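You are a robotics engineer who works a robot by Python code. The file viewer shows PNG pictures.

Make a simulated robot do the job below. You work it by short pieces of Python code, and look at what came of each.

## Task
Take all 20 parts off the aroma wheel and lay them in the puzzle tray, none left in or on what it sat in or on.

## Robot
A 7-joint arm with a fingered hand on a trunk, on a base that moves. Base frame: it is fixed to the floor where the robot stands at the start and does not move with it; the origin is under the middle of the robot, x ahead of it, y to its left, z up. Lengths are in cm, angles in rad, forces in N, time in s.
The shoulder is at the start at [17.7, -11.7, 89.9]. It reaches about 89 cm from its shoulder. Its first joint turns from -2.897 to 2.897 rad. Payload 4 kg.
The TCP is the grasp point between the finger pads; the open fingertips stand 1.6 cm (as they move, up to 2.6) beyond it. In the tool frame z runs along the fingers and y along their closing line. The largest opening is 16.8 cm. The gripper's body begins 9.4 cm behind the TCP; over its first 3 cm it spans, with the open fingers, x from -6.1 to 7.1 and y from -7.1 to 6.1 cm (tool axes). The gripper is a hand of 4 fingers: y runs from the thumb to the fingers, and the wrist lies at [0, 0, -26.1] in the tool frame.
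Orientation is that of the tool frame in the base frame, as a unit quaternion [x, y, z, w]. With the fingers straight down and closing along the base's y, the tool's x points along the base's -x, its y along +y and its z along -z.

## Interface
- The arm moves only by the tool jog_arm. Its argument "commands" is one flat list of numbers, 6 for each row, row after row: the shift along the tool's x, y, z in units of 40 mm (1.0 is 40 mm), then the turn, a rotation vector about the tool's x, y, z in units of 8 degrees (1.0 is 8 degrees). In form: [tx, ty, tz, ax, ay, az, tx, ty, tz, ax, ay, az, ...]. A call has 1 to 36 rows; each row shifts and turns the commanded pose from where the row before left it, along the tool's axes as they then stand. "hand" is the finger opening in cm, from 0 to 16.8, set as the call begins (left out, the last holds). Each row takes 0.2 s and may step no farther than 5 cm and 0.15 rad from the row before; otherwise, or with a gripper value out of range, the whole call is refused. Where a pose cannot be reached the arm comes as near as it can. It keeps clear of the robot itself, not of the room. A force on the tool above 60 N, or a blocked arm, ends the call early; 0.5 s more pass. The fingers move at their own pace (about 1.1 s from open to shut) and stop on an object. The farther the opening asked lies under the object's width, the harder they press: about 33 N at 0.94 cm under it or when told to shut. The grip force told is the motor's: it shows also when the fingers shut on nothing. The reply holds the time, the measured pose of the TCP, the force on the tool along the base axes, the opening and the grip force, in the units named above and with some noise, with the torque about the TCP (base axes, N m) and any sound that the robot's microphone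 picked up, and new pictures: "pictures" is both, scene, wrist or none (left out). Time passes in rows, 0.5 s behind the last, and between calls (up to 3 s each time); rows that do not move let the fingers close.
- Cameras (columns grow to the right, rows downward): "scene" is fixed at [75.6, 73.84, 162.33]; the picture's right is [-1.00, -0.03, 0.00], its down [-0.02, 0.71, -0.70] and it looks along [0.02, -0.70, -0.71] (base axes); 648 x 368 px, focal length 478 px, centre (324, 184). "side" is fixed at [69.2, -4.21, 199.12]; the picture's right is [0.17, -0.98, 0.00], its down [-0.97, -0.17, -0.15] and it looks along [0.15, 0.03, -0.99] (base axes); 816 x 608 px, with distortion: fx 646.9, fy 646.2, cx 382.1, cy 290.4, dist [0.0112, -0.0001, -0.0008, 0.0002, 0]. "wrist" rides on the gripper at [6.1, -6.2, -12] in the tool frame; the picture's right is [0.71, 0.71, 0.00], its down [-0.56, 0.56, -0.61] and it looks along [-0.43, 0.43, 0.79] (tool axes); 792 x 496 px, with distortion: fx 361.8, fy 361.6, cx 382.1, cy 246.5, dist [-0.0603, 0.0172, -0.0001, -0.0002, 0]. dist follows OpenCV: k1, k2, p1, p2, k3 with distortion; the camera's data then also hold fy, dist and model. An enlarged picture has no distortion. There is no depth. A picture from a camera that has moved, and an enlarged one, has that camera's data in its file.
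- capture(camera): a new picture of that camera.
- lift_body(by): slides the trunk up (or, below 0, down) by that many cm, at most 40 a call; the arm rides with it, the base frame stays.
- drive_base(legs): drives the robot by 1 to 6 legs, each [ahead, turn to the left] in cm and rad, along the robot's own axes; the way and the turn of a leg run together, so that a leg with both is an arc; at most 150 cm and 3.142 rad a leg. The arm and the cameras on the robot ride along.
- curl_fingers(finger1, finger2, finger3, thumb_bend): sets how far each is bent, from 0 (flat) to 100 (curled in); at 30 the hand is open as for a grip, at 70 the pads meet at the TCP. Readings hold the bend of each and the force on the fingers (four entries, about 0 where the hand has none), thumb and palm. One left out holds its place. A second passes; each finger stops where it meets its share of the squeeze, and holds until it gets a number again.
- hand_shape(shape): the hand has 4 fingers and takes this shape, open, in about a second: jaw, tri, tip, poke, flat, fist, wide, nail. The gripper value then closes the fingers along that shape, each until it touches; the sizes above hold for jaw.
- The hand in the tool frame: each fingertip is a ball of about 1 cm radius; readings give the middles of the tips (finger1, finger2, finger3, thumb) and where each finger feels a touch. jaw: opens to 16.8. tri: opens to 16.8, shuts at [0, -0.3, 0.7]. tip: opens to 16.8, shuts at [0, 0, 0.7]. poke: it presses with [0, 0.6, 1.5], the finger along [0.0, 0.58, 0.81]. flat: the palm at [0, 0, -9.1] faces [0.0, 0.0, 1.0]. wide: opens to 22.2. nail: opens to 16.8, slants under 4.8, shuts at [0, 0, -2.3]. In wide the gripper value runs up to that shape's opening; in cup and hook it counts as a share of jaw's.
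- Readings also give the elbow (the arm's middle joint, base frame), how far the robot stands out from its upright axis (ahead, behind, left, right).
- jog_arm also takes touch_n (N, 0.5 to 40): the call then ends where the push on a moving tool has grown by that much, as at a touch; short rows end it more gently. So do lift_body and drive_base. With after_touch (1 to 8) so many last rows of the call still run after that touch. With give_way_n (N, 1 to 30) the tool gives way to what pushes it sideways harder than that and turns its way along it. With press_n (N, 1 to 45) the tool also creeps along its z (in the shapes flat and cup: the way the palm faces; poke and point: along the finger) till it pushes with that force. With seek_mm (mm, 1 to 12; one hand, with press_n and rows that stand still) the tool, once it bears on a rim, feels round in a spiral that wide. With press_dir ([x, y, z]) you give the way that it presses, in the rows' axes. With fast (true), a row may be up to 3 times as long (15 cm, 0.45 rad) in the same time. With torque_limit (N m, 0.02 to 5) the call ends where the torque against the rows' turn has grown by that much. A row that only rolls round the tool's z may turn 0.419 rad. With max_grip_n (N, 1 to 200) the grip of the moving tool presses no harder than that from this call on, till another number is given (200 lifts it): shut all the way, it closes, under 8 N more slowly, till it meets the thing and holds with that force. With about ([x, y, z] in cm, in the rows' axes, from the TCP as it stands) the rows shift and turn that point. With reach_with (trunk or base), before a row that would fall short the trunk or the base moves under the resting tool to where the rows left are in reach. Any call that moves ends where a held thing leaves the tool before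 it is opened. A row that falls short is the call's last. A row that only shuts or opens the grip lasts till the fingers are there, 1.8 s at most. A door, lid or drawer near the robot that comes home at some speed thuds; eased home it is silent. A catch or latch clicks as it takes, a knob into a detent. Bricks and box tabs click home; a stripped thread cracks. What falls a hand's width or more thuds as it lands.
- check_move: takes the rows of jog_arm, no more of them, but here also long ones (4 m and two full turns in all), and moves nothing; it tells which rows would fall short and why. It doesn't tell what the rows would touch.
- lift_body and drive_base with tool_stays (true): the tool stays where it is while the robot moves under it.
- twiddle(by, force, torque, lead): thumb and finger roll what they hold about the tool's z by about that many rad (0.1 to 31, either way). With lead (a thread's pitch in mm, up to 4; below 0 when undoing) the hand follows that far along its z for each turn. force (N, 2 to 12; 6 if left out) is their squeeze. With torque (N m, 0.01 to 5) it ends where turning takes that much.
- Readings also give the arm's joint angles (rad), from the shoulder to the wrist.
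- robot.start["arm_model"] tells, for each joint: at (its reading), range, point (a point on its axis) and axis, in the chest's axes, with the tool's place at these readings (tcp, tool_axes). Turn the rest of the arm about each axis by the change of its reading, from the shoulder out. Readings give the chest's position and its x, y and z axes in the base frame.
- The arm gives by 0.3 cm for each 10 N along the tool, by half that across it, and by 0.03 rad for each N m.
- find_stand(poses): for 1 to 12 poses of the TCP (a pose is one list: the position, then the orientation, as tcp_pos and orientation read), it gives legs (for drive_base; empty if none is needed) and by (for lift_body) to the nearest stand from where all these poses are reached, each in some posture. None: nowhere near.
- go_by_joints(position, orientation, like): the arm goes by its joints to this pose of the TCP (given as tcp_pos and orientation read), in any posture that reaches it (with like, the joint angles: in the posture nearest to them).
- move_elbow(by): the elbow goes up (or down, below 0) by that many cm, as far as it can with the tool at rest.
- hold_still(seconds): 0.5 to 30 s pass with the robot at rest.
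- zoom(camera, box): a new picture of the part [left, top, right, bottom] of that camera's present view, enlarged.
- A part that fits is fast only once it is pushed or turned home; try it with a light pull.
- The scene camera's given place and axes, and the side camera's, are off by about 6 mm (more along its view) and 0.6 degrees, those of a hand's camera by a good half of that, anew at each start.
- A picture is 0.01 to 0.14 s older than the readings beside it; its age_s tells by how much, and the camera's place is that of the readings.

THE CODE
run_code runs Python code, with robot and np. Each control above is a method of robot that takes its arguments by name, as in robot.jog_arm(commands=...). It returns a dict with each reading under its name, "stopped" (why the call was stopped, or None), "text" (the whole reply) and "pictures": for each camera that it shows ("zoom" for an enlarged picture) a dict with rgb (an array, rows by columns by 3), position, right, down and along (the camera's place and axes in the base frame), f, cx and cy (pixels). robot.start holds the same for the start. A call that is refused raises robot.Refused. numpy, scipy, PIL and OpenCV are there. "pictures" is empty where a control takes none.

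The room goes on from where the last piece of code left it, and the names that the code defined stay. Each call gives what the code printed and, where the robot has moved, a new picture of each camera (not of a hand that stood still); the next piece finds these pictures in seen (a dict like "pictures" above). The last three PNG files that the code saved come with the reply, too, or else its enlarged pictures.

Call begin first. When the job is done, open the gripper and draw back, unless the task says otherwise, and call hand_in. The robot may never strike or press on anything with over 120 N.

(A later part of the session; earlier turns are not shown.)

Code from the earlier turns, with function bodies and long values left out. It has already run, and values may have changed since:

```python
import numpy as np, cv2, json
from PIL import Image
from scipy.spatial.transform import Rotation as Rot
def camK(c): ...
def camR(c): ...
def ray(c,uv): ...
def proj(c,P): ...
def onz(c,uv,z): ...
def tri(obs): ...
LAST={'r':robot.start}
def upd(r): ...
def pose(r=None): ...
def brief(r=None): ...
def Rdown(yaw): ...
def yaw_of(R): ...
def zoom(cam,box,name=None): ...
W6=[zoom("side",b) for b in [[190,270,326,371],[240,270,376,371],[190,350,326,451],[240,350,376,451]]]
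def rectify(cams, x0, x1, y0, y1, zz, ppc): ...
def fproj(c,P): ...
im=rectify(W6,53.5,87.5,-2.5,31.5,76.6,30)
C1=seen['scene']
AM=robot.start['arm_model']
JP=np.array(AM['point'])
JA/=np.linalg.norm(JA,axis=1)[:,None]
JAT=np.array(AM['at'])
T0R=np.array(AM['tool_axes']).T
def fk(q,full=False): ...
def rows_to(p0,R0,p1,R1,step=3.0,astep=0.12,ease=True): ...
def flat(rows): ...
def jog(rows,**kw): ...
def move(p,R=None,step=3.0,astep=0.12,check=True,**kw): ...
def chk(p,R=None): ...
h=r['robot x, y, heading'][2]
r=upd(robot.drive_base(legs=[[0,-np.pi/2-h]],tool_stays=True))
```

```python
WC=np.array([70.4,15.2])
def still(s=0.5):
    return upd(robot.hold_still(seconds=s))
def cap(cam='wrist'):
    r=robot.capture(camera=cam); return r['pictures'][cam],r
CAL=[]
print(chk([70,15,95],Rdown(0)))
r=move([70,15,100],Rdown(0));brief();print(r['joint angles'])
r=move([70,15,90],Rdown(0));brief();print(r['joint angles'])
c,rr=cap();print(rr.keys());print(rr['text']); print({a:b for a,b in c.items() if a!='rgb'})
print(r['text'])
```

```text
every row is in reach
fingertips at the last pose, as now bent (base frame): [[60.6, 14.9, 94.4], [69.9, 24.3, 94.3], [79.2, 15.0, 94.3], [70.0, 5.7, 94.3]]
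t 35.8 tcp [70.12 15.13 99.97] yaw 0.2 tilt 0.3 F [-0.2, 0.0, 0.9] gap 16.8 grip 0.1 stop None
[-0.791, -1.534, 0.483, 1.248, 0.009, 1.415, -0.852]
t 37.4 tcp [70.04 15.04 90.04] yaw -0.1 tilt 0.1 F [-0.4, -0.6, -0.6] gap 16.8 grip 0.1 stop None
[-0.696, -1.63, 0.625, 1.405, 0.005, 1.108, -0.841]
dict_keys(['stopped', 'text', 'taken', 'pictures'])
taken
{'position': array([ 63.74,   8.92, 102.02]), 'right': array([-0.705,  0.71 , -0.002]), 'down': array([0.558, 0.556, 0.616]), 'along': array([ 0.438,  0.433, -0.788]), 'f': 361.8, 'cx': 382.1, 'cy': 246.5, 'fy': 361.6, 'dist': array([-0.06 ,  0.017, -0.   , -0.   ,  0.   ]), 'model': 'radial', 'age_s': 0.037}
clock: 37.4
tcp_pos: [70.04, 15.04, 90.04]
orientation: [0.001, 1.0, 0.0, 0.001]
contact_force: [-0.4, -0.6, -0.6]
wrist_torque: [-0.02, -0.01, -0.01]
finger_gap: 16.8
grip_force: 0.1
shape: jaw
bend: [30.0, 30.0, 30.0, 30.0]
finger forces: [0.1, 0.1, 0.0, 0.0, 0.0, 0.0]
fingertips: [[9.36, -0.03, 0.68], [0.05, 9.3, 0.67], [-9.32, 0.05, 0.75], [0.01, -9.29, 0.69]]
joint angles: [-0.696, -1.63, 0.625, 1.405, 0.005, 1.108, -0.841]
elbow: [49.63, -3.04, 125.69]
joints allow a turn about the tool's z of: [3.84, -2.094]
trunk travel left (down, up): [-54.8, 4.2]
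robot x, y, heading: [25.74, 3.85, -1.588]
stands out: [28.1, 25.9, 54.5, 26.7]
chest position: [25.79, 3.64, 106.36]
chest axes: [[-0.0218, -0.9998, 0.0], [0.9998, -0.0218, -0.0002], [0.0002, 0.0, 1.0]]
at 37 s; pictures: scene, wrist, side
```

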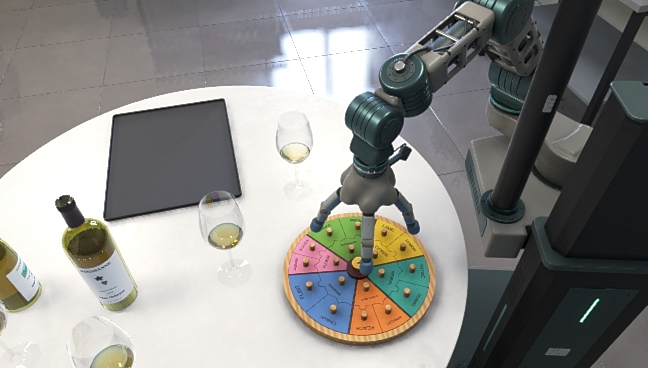

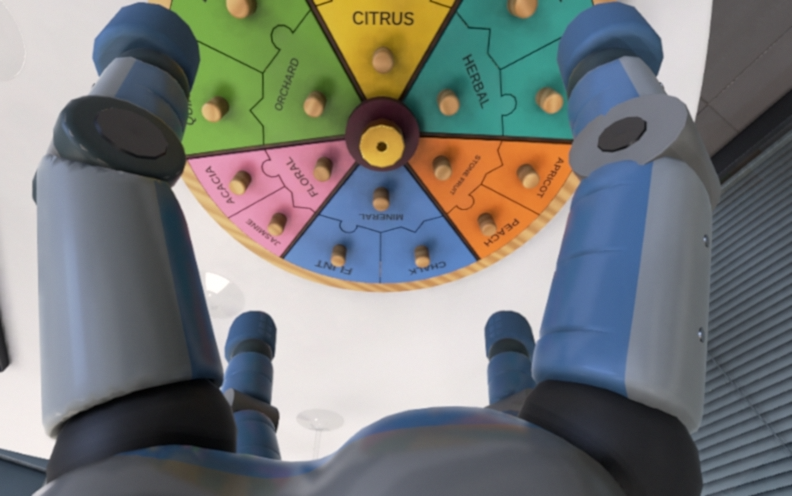

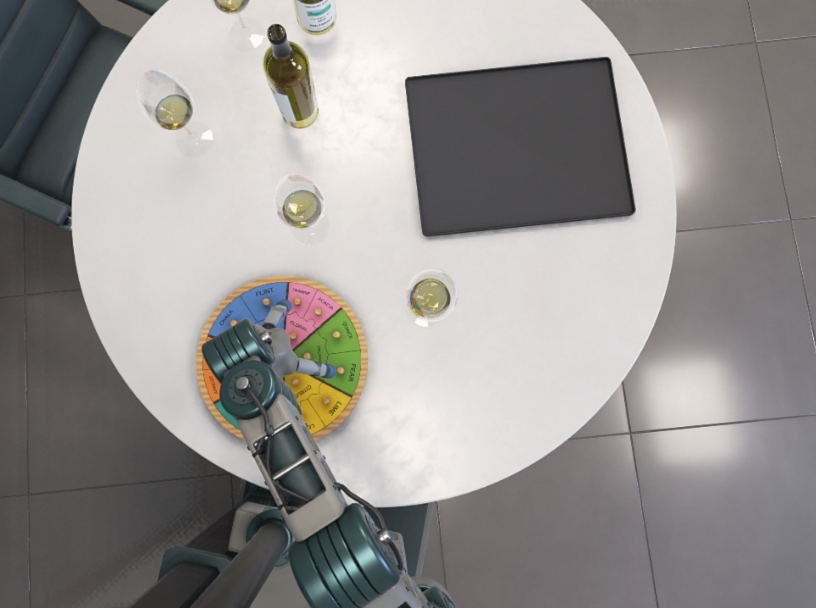

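```python
for i in range(3):
    r=still(0.5);c,_=cap();print(r['tcp_pos'],r['orientation'],c['position'],list(c['along']),r['chest position'])
def calshot():
    rs=[still(0.5) for i in range(3)]
    c,_=cap(); CAL.append((c,rs)); brief()
calshot()
for (x,y,zz,yaw) in [(67,12,92,0),(72,12,88,45),(73,13,92,90),(72,17,87,135),(72,18,92,180),(70,15,86,100),(68,17,88,-45),(66,18,93,-80)]:
    p0,R0=pose()
    y0=np.degrees(yaw_of(R0))
    if abs((yaw-y0+180)%360-180)>100:
        move([x,y,max(zz,90)],Rdown(np.radians((yaw+y0)/2)))
    r=move([x,y,zz],Rdown(np.radians(yaw)),astep=0.14)
    if r['stopped']: break
    calshot();print(r['joint angles'])
```

```text
[70.04, 15.08, 90.07] [0.001, 1.0, 0.0, 0.002] [ 63.74   8.95 102.04] [np.float64(0.439), np.float64(0.4335), np.float64(-0.7871)] [25.79, 3.65, 106.36]
[70.04, 15.08, 90.08] [0.001, 1.0, 0.0, 0.002] [ 63.74   8.94 102.04] [np.float64(0.439), np.float64(0.4336), np.float64(-0.787)] [25.79, 3.65, 106.36]
[70.04, 15.08, 90.08] [0.001, 1.0, 0.0, 0.002] [ 63.74   8.94 102.04] [np.float64(0.439), np.float64(0.4335), np.float64(-0.7871)] [25.79, 3.65, 106.36]
t 40.4 tcp [70.04 15.08 90.07] yaw -0.1 tilt 0.2 F [0.5, 0.1, -0.5] gap 16.8 grip 0.1 stop None
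t 42.7 tcp [66.88 11.91 91.89] yaw -0.0 tilt 0.2 F [0.6, -0.3, -0.4] gap 16.8 grip 0.1 stop None
[-0.621, -1.691, 0.478, 1.58, -0.003, 1.08, -0.845]
t 46.4 tcp [71.98 11.75 88.09] yaw 45.0 tilt 0.3 F [-0.2, 0.1, -0.2] gap 16.8 grip 0.1 stop None
[-0.705, -1.538, 0.63, 1.473, 0.003, 1.035, -1.712]
t 49.9 tcp [73.   13.02 92.09] yaw 90.0 tilt 0.3 F [-0.2, -0.7, 0.3] gap 16.8 grip 0.1 stop None
[-0.773, -1.471, 0.592, 1.391, -0.007, 1.157, -2.485]
t 55.1 tcp [71.93 17.07 86.69] yaw 135.0 tilt 0.2 F [-0.3, 0.0, -0.1] gap 16.8 grip 0.0 stop None
[-0.471, -1.731, 1.234, 0.325, -0.925, 1.576, -2.393]
t 58.6 tcp [72.03 17.93 92.24] yaw 179.8 tilt 0.0 F [-0.6, -0.5, 0.2] gap 16.8 grip 0.0 stop None
[-0.745, -1.449, 1.009, 0.562, -1.227, 1.573, -2.882]
t 62.7 tcp [70.   15.06 85.93] yaw 100.6 tilt 0.1 F [0.0, 0.0, 0.4] gap 16.8 grip 0.1 stop None
[-0.262, -1.92, 1.251, 0.323, -0.815, 1.571, -1.916]
t 69.8 tcp [68.09 17.   87.99] yaw -44.8 tilt 0.2 F [-1.1, 0.2, -0.7] gap 16.8 grip 0.1 stop None
[-0.239, -2.1, 0.986, 0.74, 0.012, 1.419, -0.052]
t 73.2 tcp [65.81 17.9  93.15] yaw -79.9 tilt 0.3 F [0.0, 0.0, 0.3] gap 16.8 grip 0.0 stop None
[-0.349, -2.053, 0.794, 0.913, 0.016, 1.433, 0.618]
at 73 s; pictures: scene, wrist, side
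```

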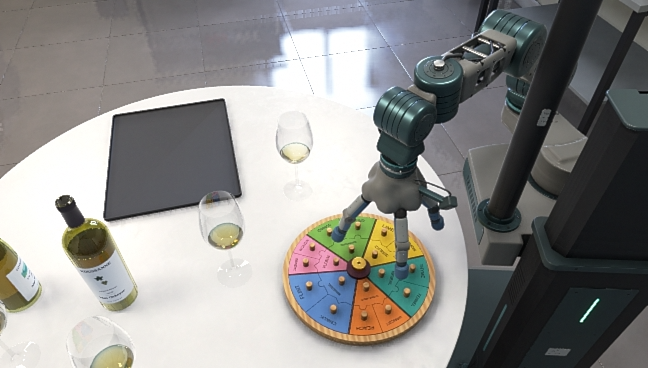

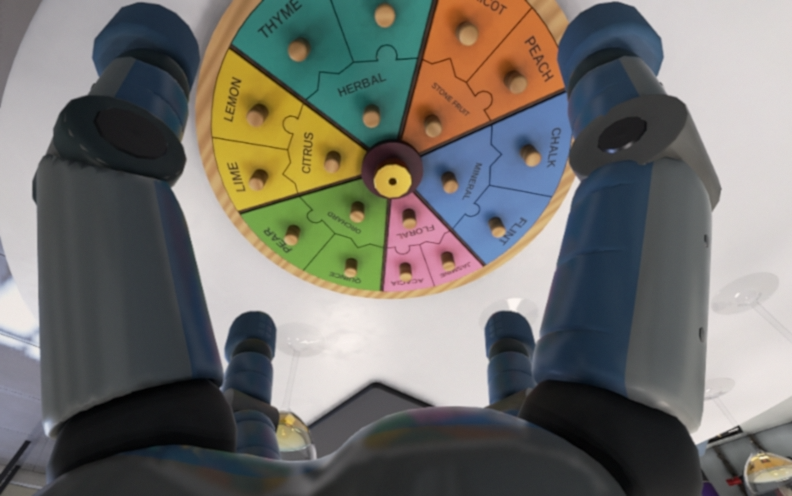

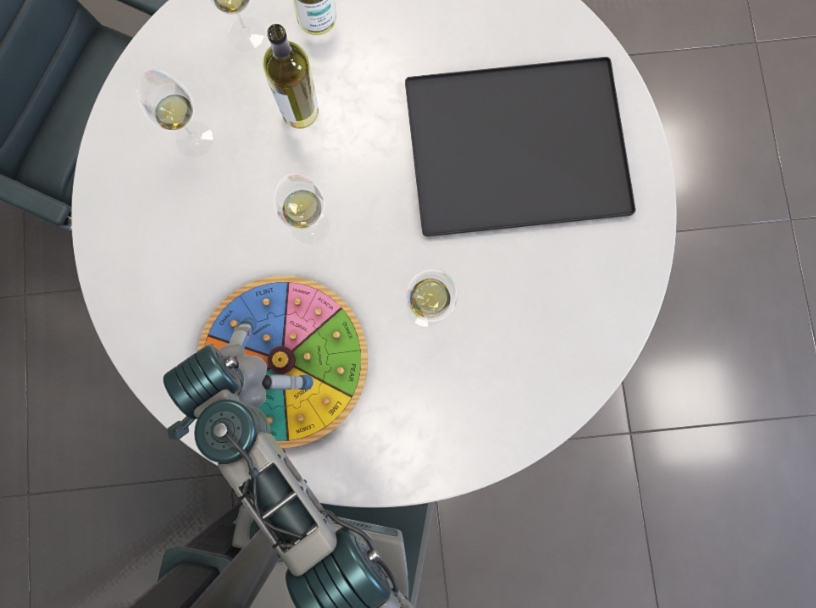

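```python
from scipy.optimize import least_squares
TPL=im.copy()
def tpl2xy(u,v): return np.array([87.5-(np.asarray(v)+.5)/30,31.5-(np.asarray(u)+.5)/30]).T
feat=[(310,122),(126,305),(336,337),(517,88),(668,130),(541,283),(822,260),(890,491),(690,428),(830,703),(634,644),(688,840),(484,896),(277,838),(428,697),(134,692),(82,522),(280,555),
 (303,301),(375,255),(245,370),(508,215),(606,250),(558,237),(712,338),(738,412),(748,490),(722,632),(670,681),(617,722),(485,762),(413,744),(348,712),(243,628),(234,570),(218,511),(455,232),(648,287),(735,568),(557,742),(294,668),(228,452)]
def gray(a): 
    g=cv2.cvtColor(a,cv2.COLOR_RGB2GRAY).astype(np.float32)
    g=np.log(g+10)
    return cv2.GaussianBlur(g,(0,0),2.0)-cv2.GaussianBlur(g,(0,0),7)
TG=gray(TPL)
def match_feats(c,zz=76.6,S=45,hw=32,thr=0.7,off=(0,0)):
    R_=rectify([c],53.5+off[0],87.5+off[0],-2.5+off[1],31.5+off[1],zz,30);G=gray(R_)
    out=[]
    for i,(u,v) in enumerate(feat):
        t=TG[v-hw:v+hw+1,u-hw:u+hw+1]
        u0=max(0,u-hw-S);v0=max(0,v-hw-S)
        s=G[v0:v+hw+S+1,u0:u+hw+S+1]
        m=cv2.matchTemplate(s,t,cv2.TM_CCOEFF_NORMED)
        _,mx,_,(a,b)=cv2.minMaxLoc(m)
        if mx<thr or a==0 or b==0 or a==m.shape[1]-1 or b==m.shape[0]-1: continue
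        da=0.5*(m[b,a-1]-m[b,a+1])/(m[b,a-1]-2*m[b,a]+m[b,a+1]);db=0.5*(m[b-1,a]-m[b+1,a])/(m[b-1,a]-2*m[b,a]+m[b+1,a])
        xy=tpl2xy(u0+a+da+hw,v0+b+db+hw)+off
        out.append((i,fproj(c,np.r_[xy,zz])[0],mx,xy-tpl2xy(u,v)))
    return out
MM=[]
for c,rs in CAL:
    o=match_feats(c);d=np.array([x[3] for x in o]);md=np.median(d,0)
    o=[x for x in o if np.linalg.norm(x[3]-md)<0.6]
    MM.append(o);print(len(o),md)
FX=tpl2xy(*np.array(feat).T)
def corr_cam(c,x):
    R=camR(c) # world->cam
    c2=dict(c);c2['position']=np.array(c['position'])+R.T@x[:3]
    R2=Rot.from_rotvec(x[3:6]).as_matrix()@R
    c2['right'],c2['down'],c2['along']=R2
    return c2
def t2w(xy,y):
    d=(np.atleast_2d(xy)-WC)*(1+y[3]);ca,sa=np.cos(y[2]),np.sin(y[2])
    e=np.c_[ca*d[:,0]-sa*d[:,1],sa*d[:,0]+ca*d[:,1]]+WC+y[:2]
    return np.c_[e,np.full(len(e),y[4])]
def res(x):
    out=[]
    for k,((c,rs),o) in enumerate(zip(CAL,MM)):
        pe=x[11+6*k:17+6*k]
        c2=corr_cam(corr_cam(c,x[:6]),pe)
        P=t2w(FX[[a[0] for a in o]],x[6:11])
        out.append((fproj(c2,P)-np.array([a[1] for a in o])).ravel()/0.4)
        out.append(pe/np.array([.05,.05,.05,.0015,.0015,.0015]))
    out.append(x[:6]/np.array([.35,.35,.35,.006,.006,.006]))
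    return np.concatenate(out)
x0=np.zeros(11+6*len(CAL));x0[10]=76.6
sol=least_squares(res,x0,loss='soft_l1');X=sol.x
print(X[:6],X[6:11],np.sqrt(np.mean(res(X)**2)))
print(X[11:].reshape(-1,6))
print(np.sqrt(np.diag(np.linalg.inv(sol.jac.T@sol.jac)))[:11])
WX=X[:6].copy();TY=X[6:11].copy()
```

```text
28 [-0.568  0.248]
37 [-0.551  0.276]
32 [-0.374  0.22 ]
33 [-0.211  0.311]
28 [-0.49   0.681]
34 [-0.357  0.733]
25 [-0.296  0.487]
31 [-0.6    0.364]
36 [-0.774  0.433]
[ 0.092  0.075  0.083  0.007 -0.001 -0.001] [-0.488  0.455  0.001  0.003 76.825] 0.3778349408361007
[[-0.015  0.025  0.005  0.    -0.     0.002]
 [ 0.001 -0.019 -0.03  -0.001  0.001  0.   ]
 [-0.017  0.032 -0.004  0.001 -0.    -0.   ]
 [-0.022  0.02   0.042  0.001  0.001 -0.001]
 [ 0.059 -0.115 -0.032 -0.001 -0.002 -0.   ]
 [-0.015  0.05  -0.01   0.001  0.    -0.001]
 [ 0.012 -0.011  0.089 -0.    -0.    -0.001]
 [-0.018 -0.026 -0.071 -0.001  0.     0.001]
 [ 0.043 -0.005  0.034 -0.    -0.     0.   ]]
[0.068 0.237 0.293 0.001 0.003 0.004 0.026 0.025 0.005 0.008 0.419]
at 73 s; pictures: none, as the robot has not moved
```

```python
def wcam(c): return corr_cam(c,WX)
CC=[corr_cam(wcam(c),X[11+6*k:17+6*k]) for k,(c,rs) in enumerate(CAL)]
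tiles=[]
for k in [0,1,2,3,4,5,6,7,8]:
    c=CC[k];uv=fproj(c,[69.9,15.7,78.5])[0]
    u0,v0=int(uv[0])-55,int(uv[1])-55
    t=cv2.resize(c['rgb'][max(v0,0):v0+110,u0:u0+110],(330,330),interpolation=cv2.INTER_CUBIC)
    tiles.append(t);print(k,u0,v0)
Image.fromarray(np.vstack([np.hstack(tiles[i:i+3]) for i in (0,3,6)])).save('a0.png')
# hole of the nut
obs=[]
for k,c in enumerate(CC):
    uv=fproj(c,[69.95,15.7,79.3])[0];g=c['rgb'].astype(float).sum(2)
    u0,v0=int(round(uv[0])),int(round(uv[1]));w=g[v0-8:v0+9,u0-8:u0+9]
    m=np.clip(np.median(w)*0.8-w,0,None);yy,xx=np.mgrid[-8:9,-8:9]
    obs.append((c,(u0+(m*xx).sum()/m.sum(),v0+(m*yy).sum()/m.sum())))
print(tri(obs))
print('wheel centre',t2w(tpl2xy(487,491),TY))
Zh2=zoom('scene',[330,245,388,285],'a1.png')
```

```text
0 333 77
1 332 125
2 355 138
3 329 113
4 348 123
5 326 102
6 315 106
7 306 112
8 331 115
(array([70.396, 15.736, 79.341]), [0.08766398868361855, 0.02038141203785322, 0.052555860745663506, 0.08654523080749145, 0.03176872880406181, 0.14203235158081115, 0.07802172148066339, 0.04379031887372477, 0.04374840589007741])
wheel centre [[70.63  15.706 76.825]]
at 73 s; pictures: a0.png, a1.png
```

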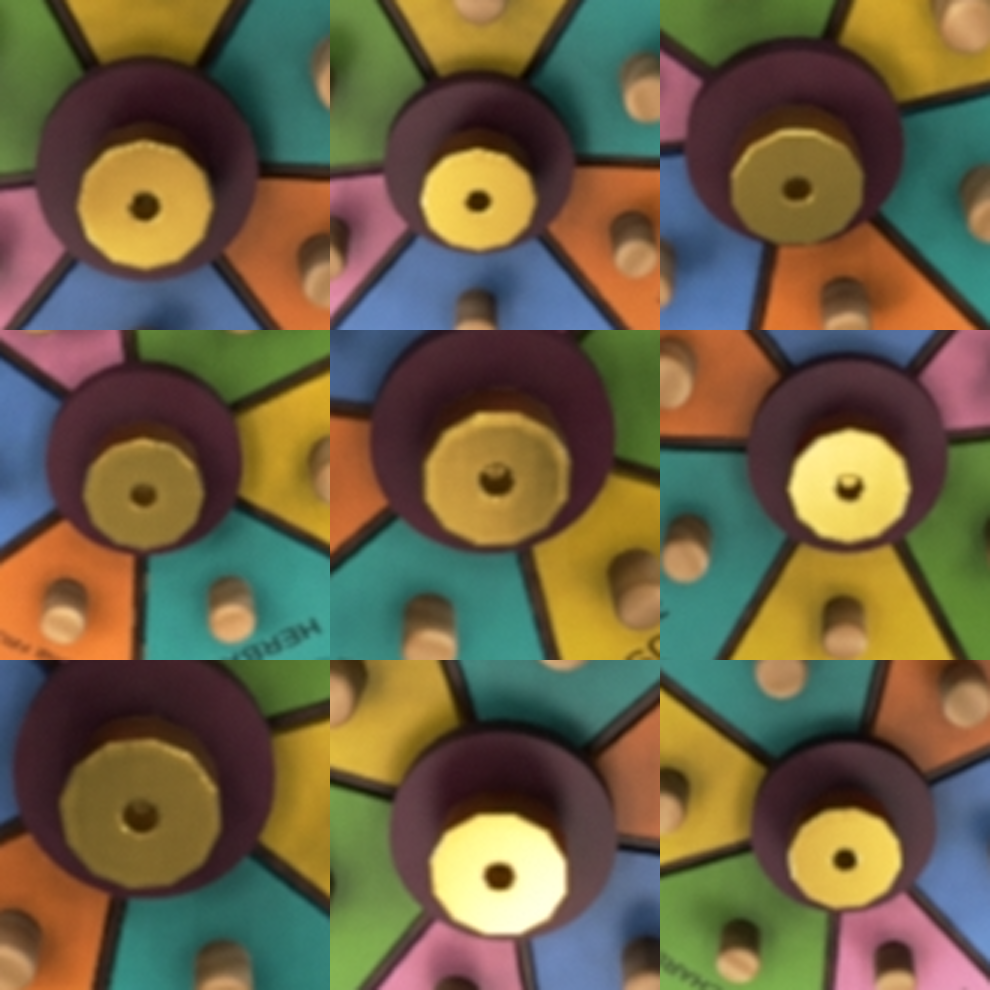

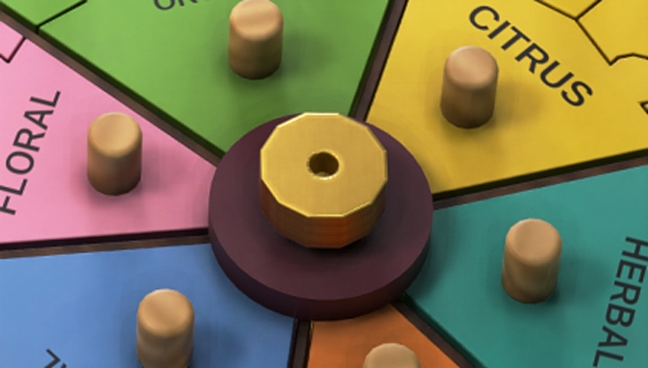

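```python
Pn=np.array([70.6,15.7,79.3])
for it in range(3):
    obs=[]
    for k,c in enumerate(CC):
        uv=fproj(c,Pn)[0];g=c['rgb'].astype(float).sum(2)
        u0,v0=int(round(uv[0])),int(round(uv[1]));w=g[v0-9:v0+10,u0-9:u0+10]
        m=np.clip(np.median(w)*0.8-w,0,None);yy,xx=np.mgrid[-9:10,-9:10];m=np.minimum(m,m.max()*0.4)
        obs.append((c,(u0+(m*xx).sum()/m.sum(),v0+(m*yy).sum()/m.sum())))
    Pn,e=tri(obs);print(Pn,np.round(e,2))
r=move([70.6,15.7,90],Rdown(0),astep=0.14);brief();print(r['joint angles'])
def hand(g,n=1,**kw):
    return upd(robot.jog_arm(commands=[0.]*6*n,hand=float(g),**kw))
def fing(r=None):
    r=r or LAST['r'];print(r['shape'],'gap',r['finger_gap'],'grip',r['grip_force'],'bend',r['bend'],'ff',r['finger forces'],'tips',r['fingertips'])
tl=[]
for sh,g in [('jaw',4),('jaw',2.2),('tip',4),('nail',4),('tri',4)]:
    if LAST['r']['shape']!=sh: upd(robot.hand_shape(shape=sh))
    r=hand(g);fing()
    tl.append(zoom('scene',[270,140,450,290])['rgb'][:,100:550])
    if g==2.2: wc,_=cap()
Image.fromarray(np.vstack([np.hstack(tl[:3]),np.hstack(tl[3:]+[tl[0]*0])])).save('a0.png')
Image.fromarray(wc['rgb']).save('a1.png')
```

```text
[70.643 15.747 79.308] [0.01 0.01 0.02 0.02 0.02 0.03 0.02 0.02 0.02]
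[70.644 15.747 79.308] [0.01 0.01 0.02 0.02 0.02 0.03 0.02 0.02 0.02]
[70.644 15.747 79.308] [0.01 0.01 0.02 0.02 0.02 0.03 0.02 0.02 0.02]
t 76.0 tcp [70.6  15.71 89.96] yaw -0.5 tilt 0.5 F [-0.1, 0.7, -0.9] gap 16.8 grip 0.0 stop None
[-0.429, -1.869, 0.853, 0.915, -0.037, 1.375, -0.822]
jaw gap 3.93 grip 0.1 bend [62.0, 62.0, 62.0, 60.0] ff [0.1, 0.0, 0.1, 0.1, 0.1, 0.0] tips [[2.74, 0.0, 0.57], [-0.01, 2.7, 0.56], [-2.67, -0.01, 0.56], [-0.07, -2.84, 0.6]]
jaw gap 2.19 grip 0.1 bend [68.0, 67.0, 68.0, 65.0] ff [0.0, 0.0, 0.0, 0.1, 0.0, 0.0] tips [[1.54, 0.01, 0.5], [-0.03, 1.62, 0.49], [-1.63, -0.02, 0.48], [-0.11, -1.78, 0.62]]
tip gap 3.98 grip 0.1 bend [5.0, 60.0, 5.0, 61.0] ff [0.1, 0.1, 0.0, 0.1, 0.0, 0.1] tips [[12.37, -0.05, -1.35], [0.07, 3.0, 0.71], [-12.4, -0.04, -1.22], [0.03, -2.87, 0.72]]
nail gap 3.98 grip 0.0 bend [6.0, 67.0, 5.0, 45.0] ff [0.1, 0.1, 0.0, 0.0, 0.0, 0.0] tips [[12.27, 0.03, -1.2], [0.09, 2.91, -2.46], [-12.4, -0.04, -1.22], [0.04, -3.03, -2.25]]
tri gap 3.98 grip 0.1 bend [60.0, 60.0, 60.0, 60.0] ff [0.2, 0.0, 0.0, 0.0, 0.0, 0.0] tips [[2.99, -0.03, 0.69], [-0.03, 2.94, 0.68], [-2.94, 0.03, 0.69], [0.03, -3.03, 0.68]]
at 90 s; pictures: scene, wrist, side, a0.png, a1.png
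```

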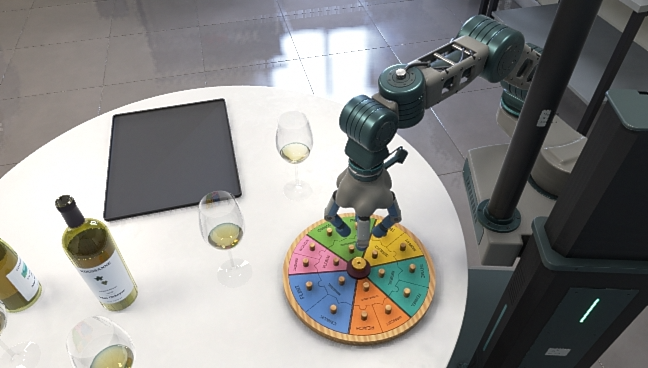

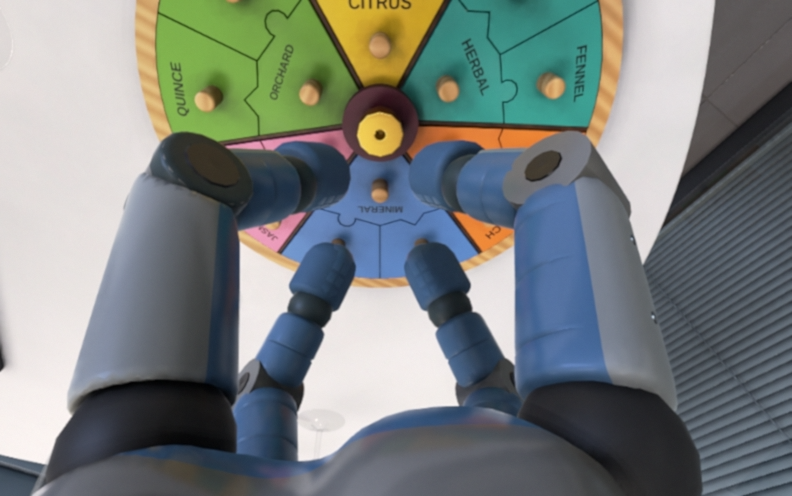

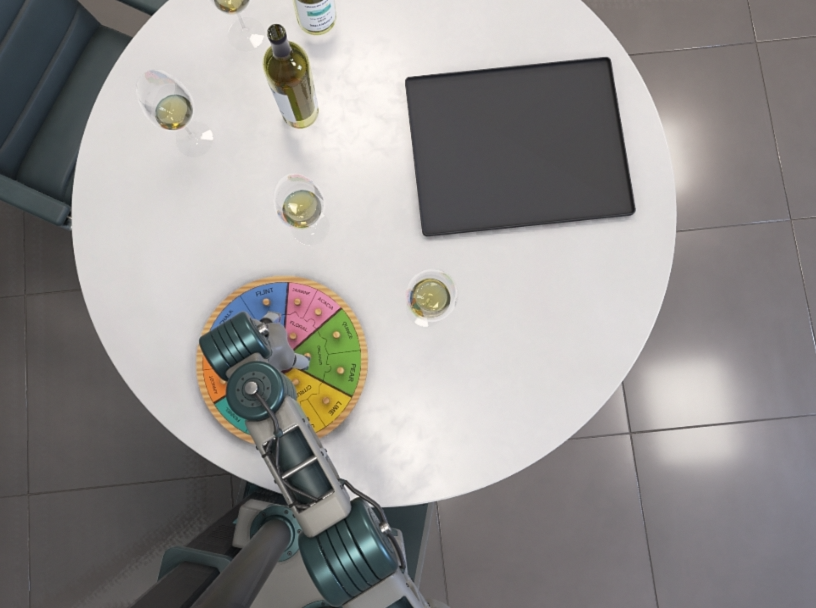

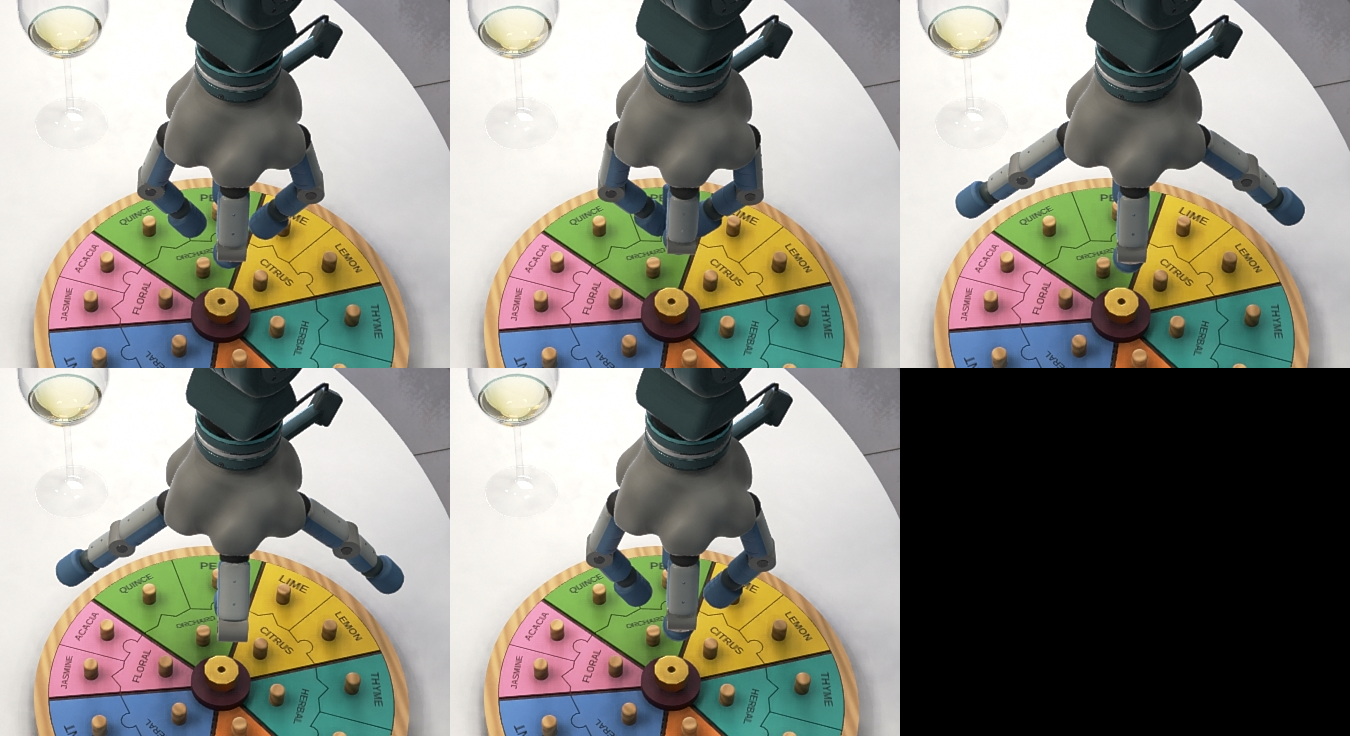

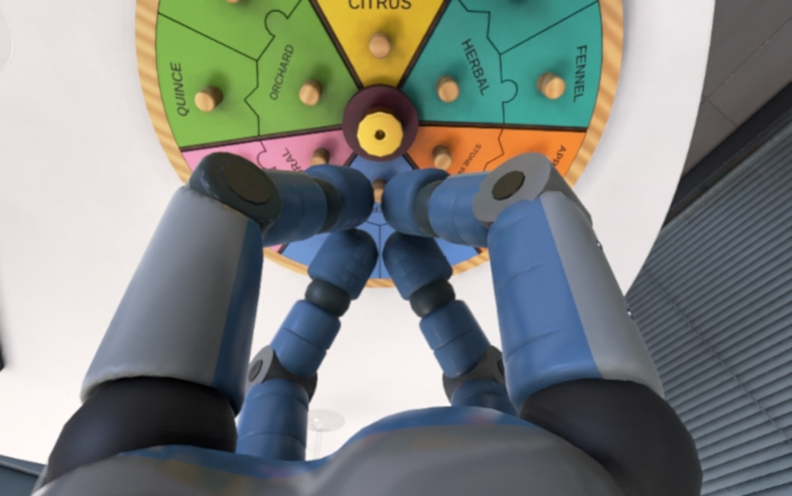

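```python
upd(robot.hand_shape(shape='tip'));hand(0.3,max_grip_n=5);fing()
YN=np.radians(-12)
def fine(p,R,tol=0.06,n=3,**kw):
    for i in range(n):
        p0,R0=pose()
        if np.linalg.norm(p0-p)<tol and np.linalg.norm(Rot.from_matrix(R0.T@R).as_rotvec())<0.006: break
        move(p,R,**kw)
move([Pn[0],Pn[1],83],Rdown(YN));fine(np.array([Pn[0],Pn[1],83]),Rdown(YN));brief();fing()
r=move([Pn[0],Pn[1],80.2],Rdown(YN),step=0.15,touch_n=2);print(r['text'])
r=still(0.6);brief();fing()
```

```text
tip gap 1.09 grip 0.0 bend [4.0, 65.0, 5.0, 69.0] ff [0.1, 0.0, 0.1, 0.0, 0.0, 0.0] tips [[12.35, 0.0, -1.34], [0.04, 1.95, 0.71], [-12.36, 0.01, -1.12], [0.11, -1.04, 0.67]]
t 99.7 tcp [70.77 15.76 83.05] yaw -11.7 tilt 0.3 F [0.1, 0.4, -0.2] gap 0.01 grip 5.0 stop None
tip gap 0.01 grip 5.0 bend [24.0, 70.0, 24.0, 70.0] ff [0.0, 0.1, 0.0, 0.0, 0.1, 0.1] tips [[10.21, -0.01, 0.28], [0.01, 0.87, 0.75], [-10.17, 0.04, 0.31], [0.0, -0.52, 0.69]]
STOPPED stopped in row 20: the force on the tool changed by as much as was asked; the commanded pose now lies on the row's line, as far along as the tool got
clock: 104.3
tcp_pos: [70.59, 15.82, 80.61]
orientation: [0.105, 0.994, -0.002, 0.0]
contact_force: [-0.1, 0.2, 1.8]
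wrist_torque: [0.02, -0.01, 0.06]
finger_gap: 0.01
grip_force: 5.0
shape: tip
bend: [24.0, 70.0, 24.0, 70.0]
finger forces: [0.0, 0.0, 0.0, 0.1, 0.1, 0.0]
fingertips: [[10.21, -0.01, 0.28], [0.01, 0.87, 0.75], [-10.17, 0.04, 0.31], [0.0, -0.52, 0.69]]
joint angles: [-0.379, -1.927, 1.014, 0.983, 0.002, 1.145, -0.649]
elbow: [49.75, -2.2, 115.32]
joints allow a turn about the tool's z of: [3.665, -2.269]
trunk travel left (down, up): [-52.9, 6.1]
robot x, y, heading: [25.74, 3.85, -1.588]
stands out: [30.7, 25.9, 55.9, 26.7]
chest position: [25.89, 3.54, 104.49]
chest axes: [[-0.0218, -0.9998, 0.0], [0.9998, -0.0218, -0.0001], [0.0001, 0.0, 1.0]]
stopped in row 20: the force on the tool changed by as much as was asked; the commanded pose now lies on the row's line, as far along as the tool got
t 104.9 tcp [70.63 15.85 80.52] yaw -12.1 tilt 0.2 F [-0.8, 1.0, -0.2] gap 0.01 grip 4.6 stop None
tip gap 0.01 grip 4.6 bend [24.0, 70.0, 24.0, 70.0] ff [0.1, 0.0, 0.0, 0.1, 0.0, 0.1] tips [[10.21, -0.01, 0.28], [0.01, 0.87, 0.75], [-10.17, 0.04, 0.31], [0.0, -0.52, 0.69]]
at 105 s; pictures: scene, wrist, side
```

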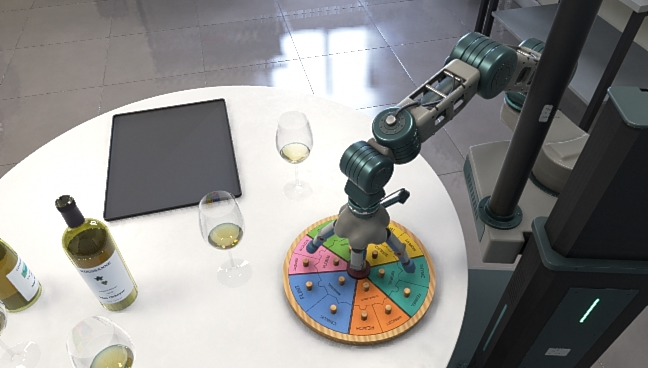

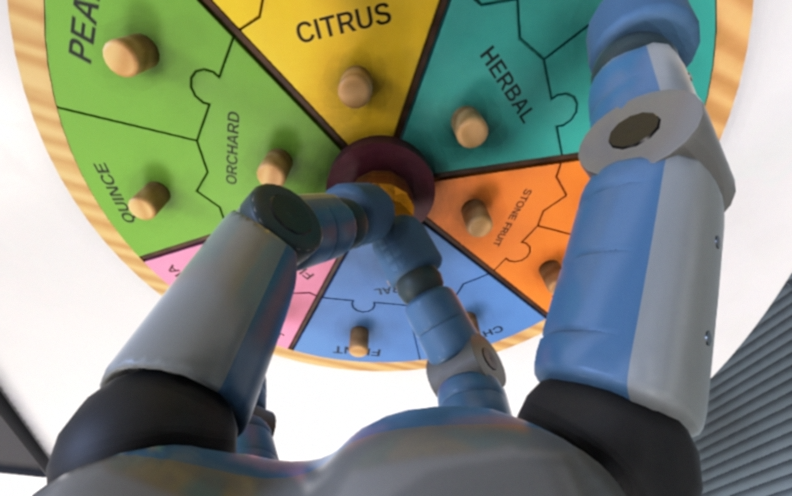

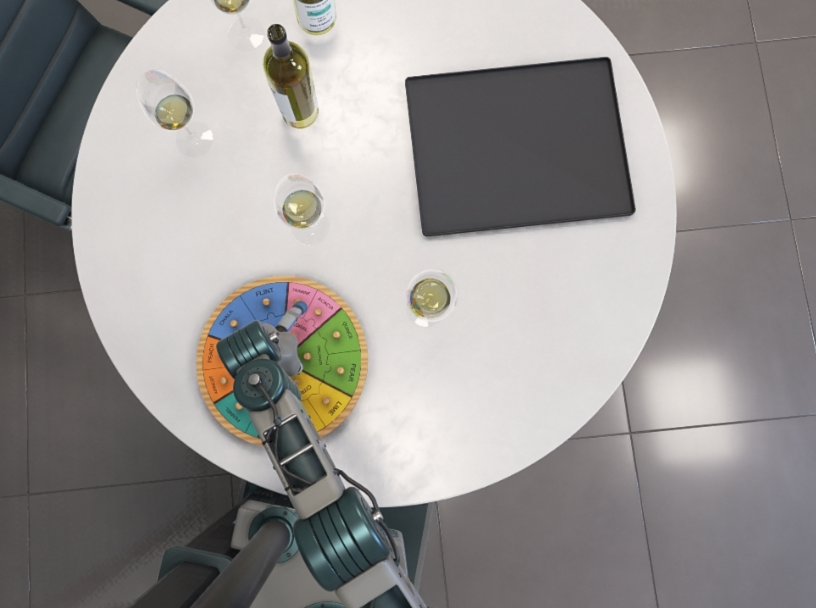

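```python
r=move([Pn[0],Pn[1],79.7],Rdown(YN),step=0.1,touch_n=3);brief();fing();print(r['chest position'])
r=still(1.0);brief();fing()
Z1=zoom('scene',[330,235,388,285],'a1.png')
```

```text
STOPPED stopped in row 5: the force on the tool changed by as much as was asked; the commanded pose now lies on the row's line, as far along as the tool got
t 106.3 tcp [70.64 15.87 80.5 ] yaw -12.1 tilt 0.2 F [-1.3, 0.3, 1.8] gap 0.01 grip 4.8 stop stopped in row 5: the force on the tool changed by as much as was asked; the commanded pose now lies on the row's line, as far along as the tool got
tip gap 0.01 grip 4.8 bend [24.0, 70.0, 24.0, 70.0] ff [0.0, 0.1, 0.1, 0.0, 0.0, 0.0] tips [[10.21, -0.01, 0.28], [0.01, 0.87, 0.75], [-10.17, 0.04, 0.31], [0.0, -0.52, 0.69]]
[25.89, 3.54, 104.49]
t 107.3 tcp [70.65 15.87 80.51] yaw -12.1 tilt 0.2 F [0.0, -0.3, 1.6] gap 0.01 grip 4.8 stop None
tip gap 0.01 grip 4.8 bend [24.0, 70.0, 24.0, 70.0] ff [0.0, 0.1, 0.1, 0.0, 0.0, 0.1] tips [[10.21, -0.01, 0.28], [0.01, 0.87, 0.75], [-10.17, 0.04, 0.31], [0.0, -0.52, 0.69]]
at 107 s; pictures: scene, wrist, side, a1.png
```

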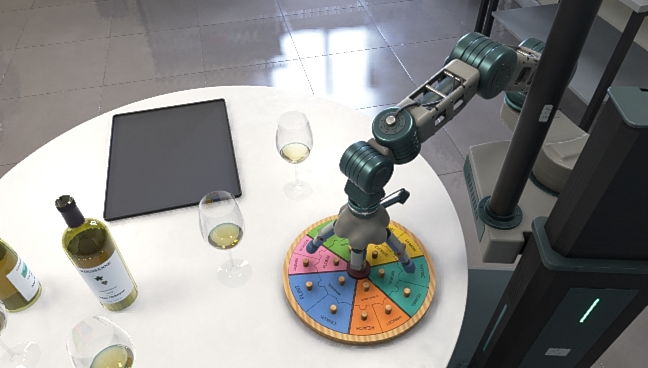

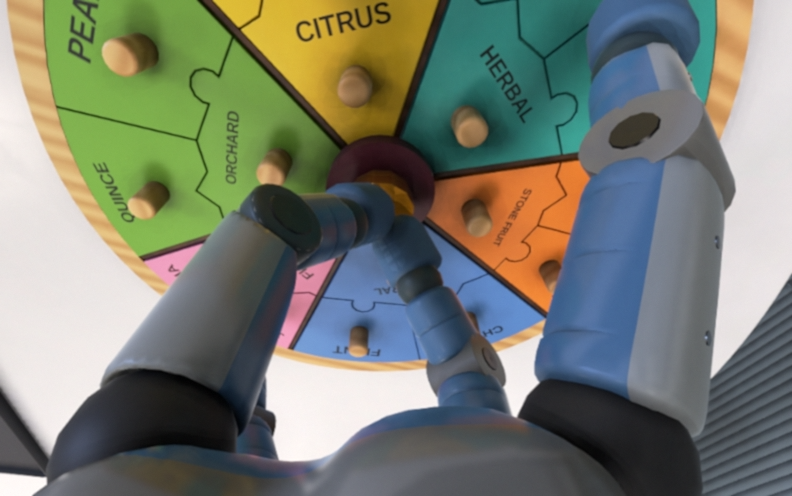

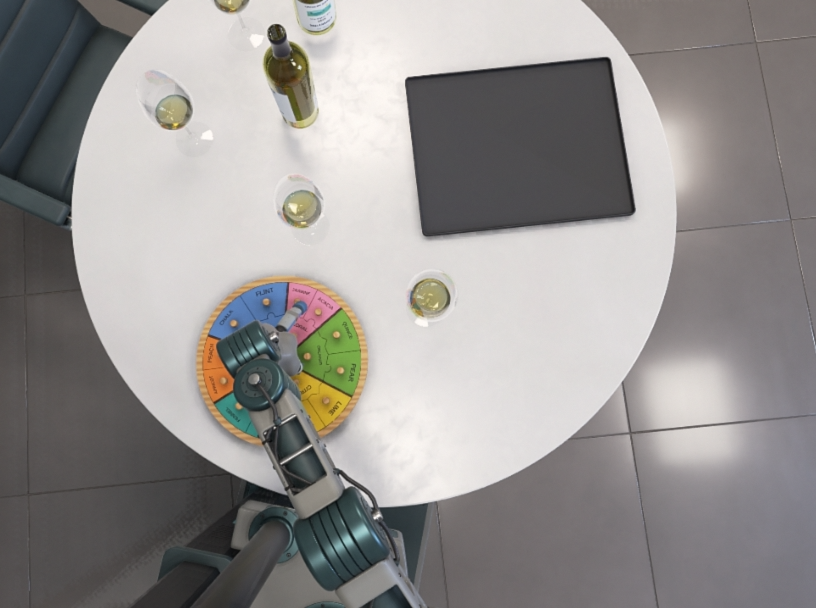

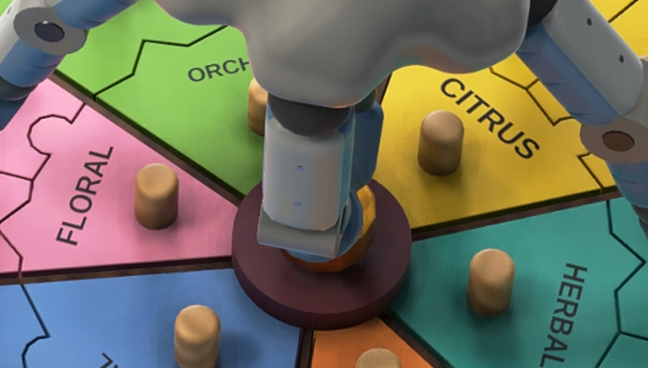

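```python
YN=np.radians(-15.5)
move([Pn[0],Pn[1],82.5],Rdown(YN),step=1)
hand(4.2,n=5,max_grip_n=200);fing()
fine(np.array([Pn[0],Pn[1],81.5]),Rdown(YN));brief();fing()
r=move([Pn[0],Pn[1],79.1],Rdown(YN),step=0.4,touch_n=3);brief();fing()
fine(np.array([Pn[0],Pn[1],79.1]),Rdown(YN),touch_n=3);brief();fing()
Z1=zoom('scene',[325,230,395,290],'a1.png')
```

```text
tip gap 4.19 grip 0.0 bend [4.0, 60.0, 4.0, 60.0] ff [0.0, 0.0, 0.0, 0.0, 0.0, 0.1] tips [[12.42, -0.01, -1.33], [0.0, 2.95, 0.61], [-12.34, 0.01, -1.34], [0.0, -3.16, 0.77]]
t 111.6 tcp [70.65 15.88 81.48] yaw -15.4 tilt 0.2 F [0.3, -0.5, 0.7] gap 4.19 grip 0.2 stop None
tip gap 4.19 grip 0.2 bend [4.0, 60.0, 4.0, 60.0] ff [0.0, 0.1, 0.1, 0.0, 0.0, 0.1] tips [[12.42, -0.01, -1.33], [0.0, 2.95, 0.61], [-12.34, 0.01, -1.34], [0.0, -3.16, 0.77]]
t 113.4 tcp [70.59 15.79 79.13] yaw -15.4 tilt 0.2 F [0.9, 0.0, 0.2] gap 4.19 grip 0.1 stop None
tip gap 4.19 grip 0.1 bend [4.0, 60.0, 4.0, 60.0] ff [0.0, 0.1, 0.0, 0.0, 0.1, 0.0] tips [[12.42, -0.01, -1.33], [0.0, 2.95, 0.61], [-12.34, 0.01, -1.34], [0.0, -3.16, 0.77]]
t 115.0 tcp [70.62 15.75 79.16] yaw -15.5 tilt 0.2 F [-0.3, 0.4, 1.3] gap 4.19 grip 0.0 stop None
tip gap 4.19 grip 0.0 bend [4.0, 60.0, 4.0, 60.0] ff [0.0, 0.0, 0.0, 0.1, 0.0, 0.0] tips [[12.42, -0.01, -1.33], [0.0, 2.95, 0.61], [-12.34, 0.01, -1.34], [0.0, -3.16, 0.77]]
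at 115 s; pictures: scene, wrist, side, a1.png
```

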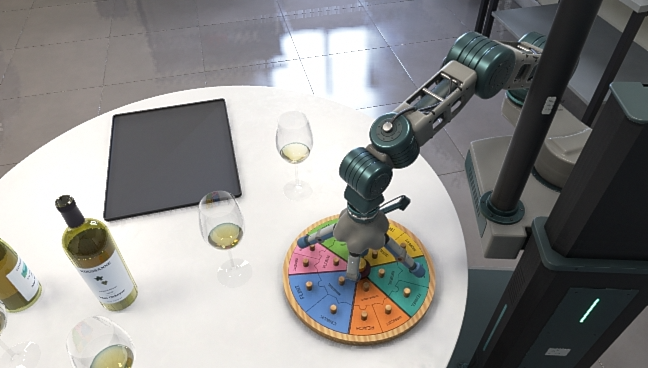

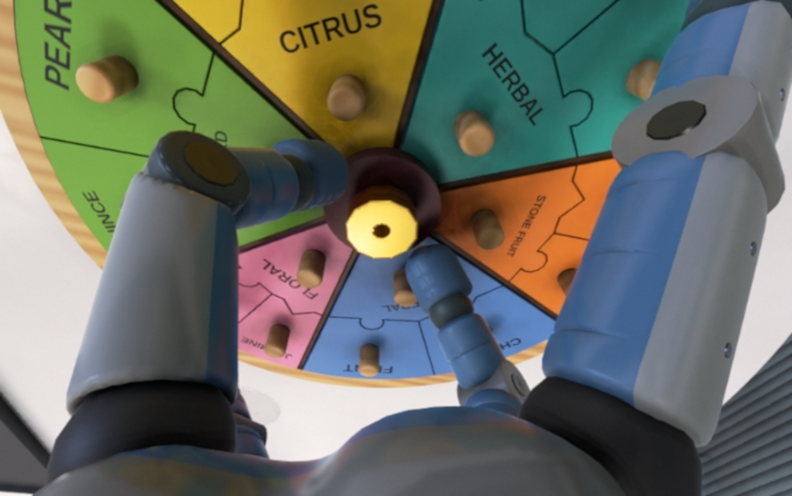

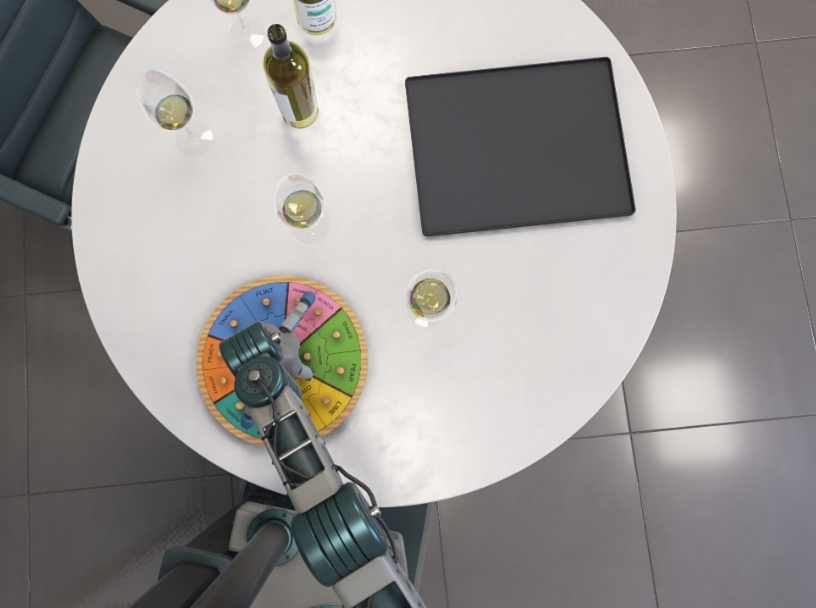

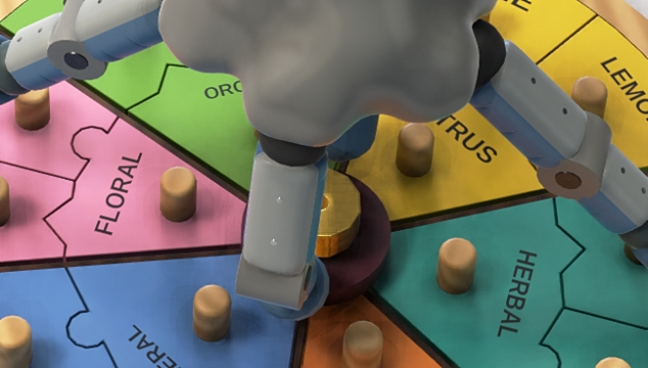

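```python
def crop(c,P,hw=60,sc=5):
    uv=fproj(c,P)[0];u0,v0=int(uv[0])-hw,int(uv[1])-hw
    return cv2.resize(c['rgb'][max(0,v0):v0+2*hw,max(0,u0):u0+2*hw],None,fx=sc,fy=sc,interpolation=cv2.INTER_CUBIC)
zb=zoom('wrist',[312,160,452,270])
r=upd(robot.twiddle(by=-0.8,force=6,lead=-1.0));print(r['text'])
za=zoom('wrist',[312,160,452,270])
Image.fromarray(np.vstack([zb['rgb'],za['rgb']])).save('a0.png')
```

```text
clock: 122.1
tcp_pos: [70.6, 15.78, 79.12]
orientation: [-0.258, 0.966, 0.0, 0.0]
contact_force: [-0.1, 0.2, -0.1]
mean force: [0.21, 0.0, 0.07]
wrist_torque: [-0.06, -0.02, -0.01]
finger_gap: 3.48
grip_force: 0.0
shape: tip
bend: [5.0, 62.0, 5.0, 62.0]
finger forces: [0.0, 0.0, 0.1, 0.0, 0.0, 0.0]
fingertips: [[12.31, -0.03, -1.22], [-0.01, 2.72, 0.73], [-12.26, -0.01, -1.18], [-0.04, -2.71, 0.76]]
joint angles: [-0.506, -1.808, 1.016, 1.169, -0.002, 0.956, -1.368]
elbow: [51.68, -1.0, 118.7]
trunk travel left (down, up): [-54.7, 4.3]
robot x, y, heading: [25.74, 3.85, -1.588]
stands out: [29.8, 25.9, 56.8, 26.7]
chest position: [25.86, 3.58, 107.91]
chest axes: [[-0.0218, -0.9998, 0.0], [0.9998, -0.0218, -0.0002], [0.0002, 0.0, 1.0]]
fingers rolled: -0.803
strokes: 1
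at 122 s; pictures: scene, wrist, side, a0.png
```

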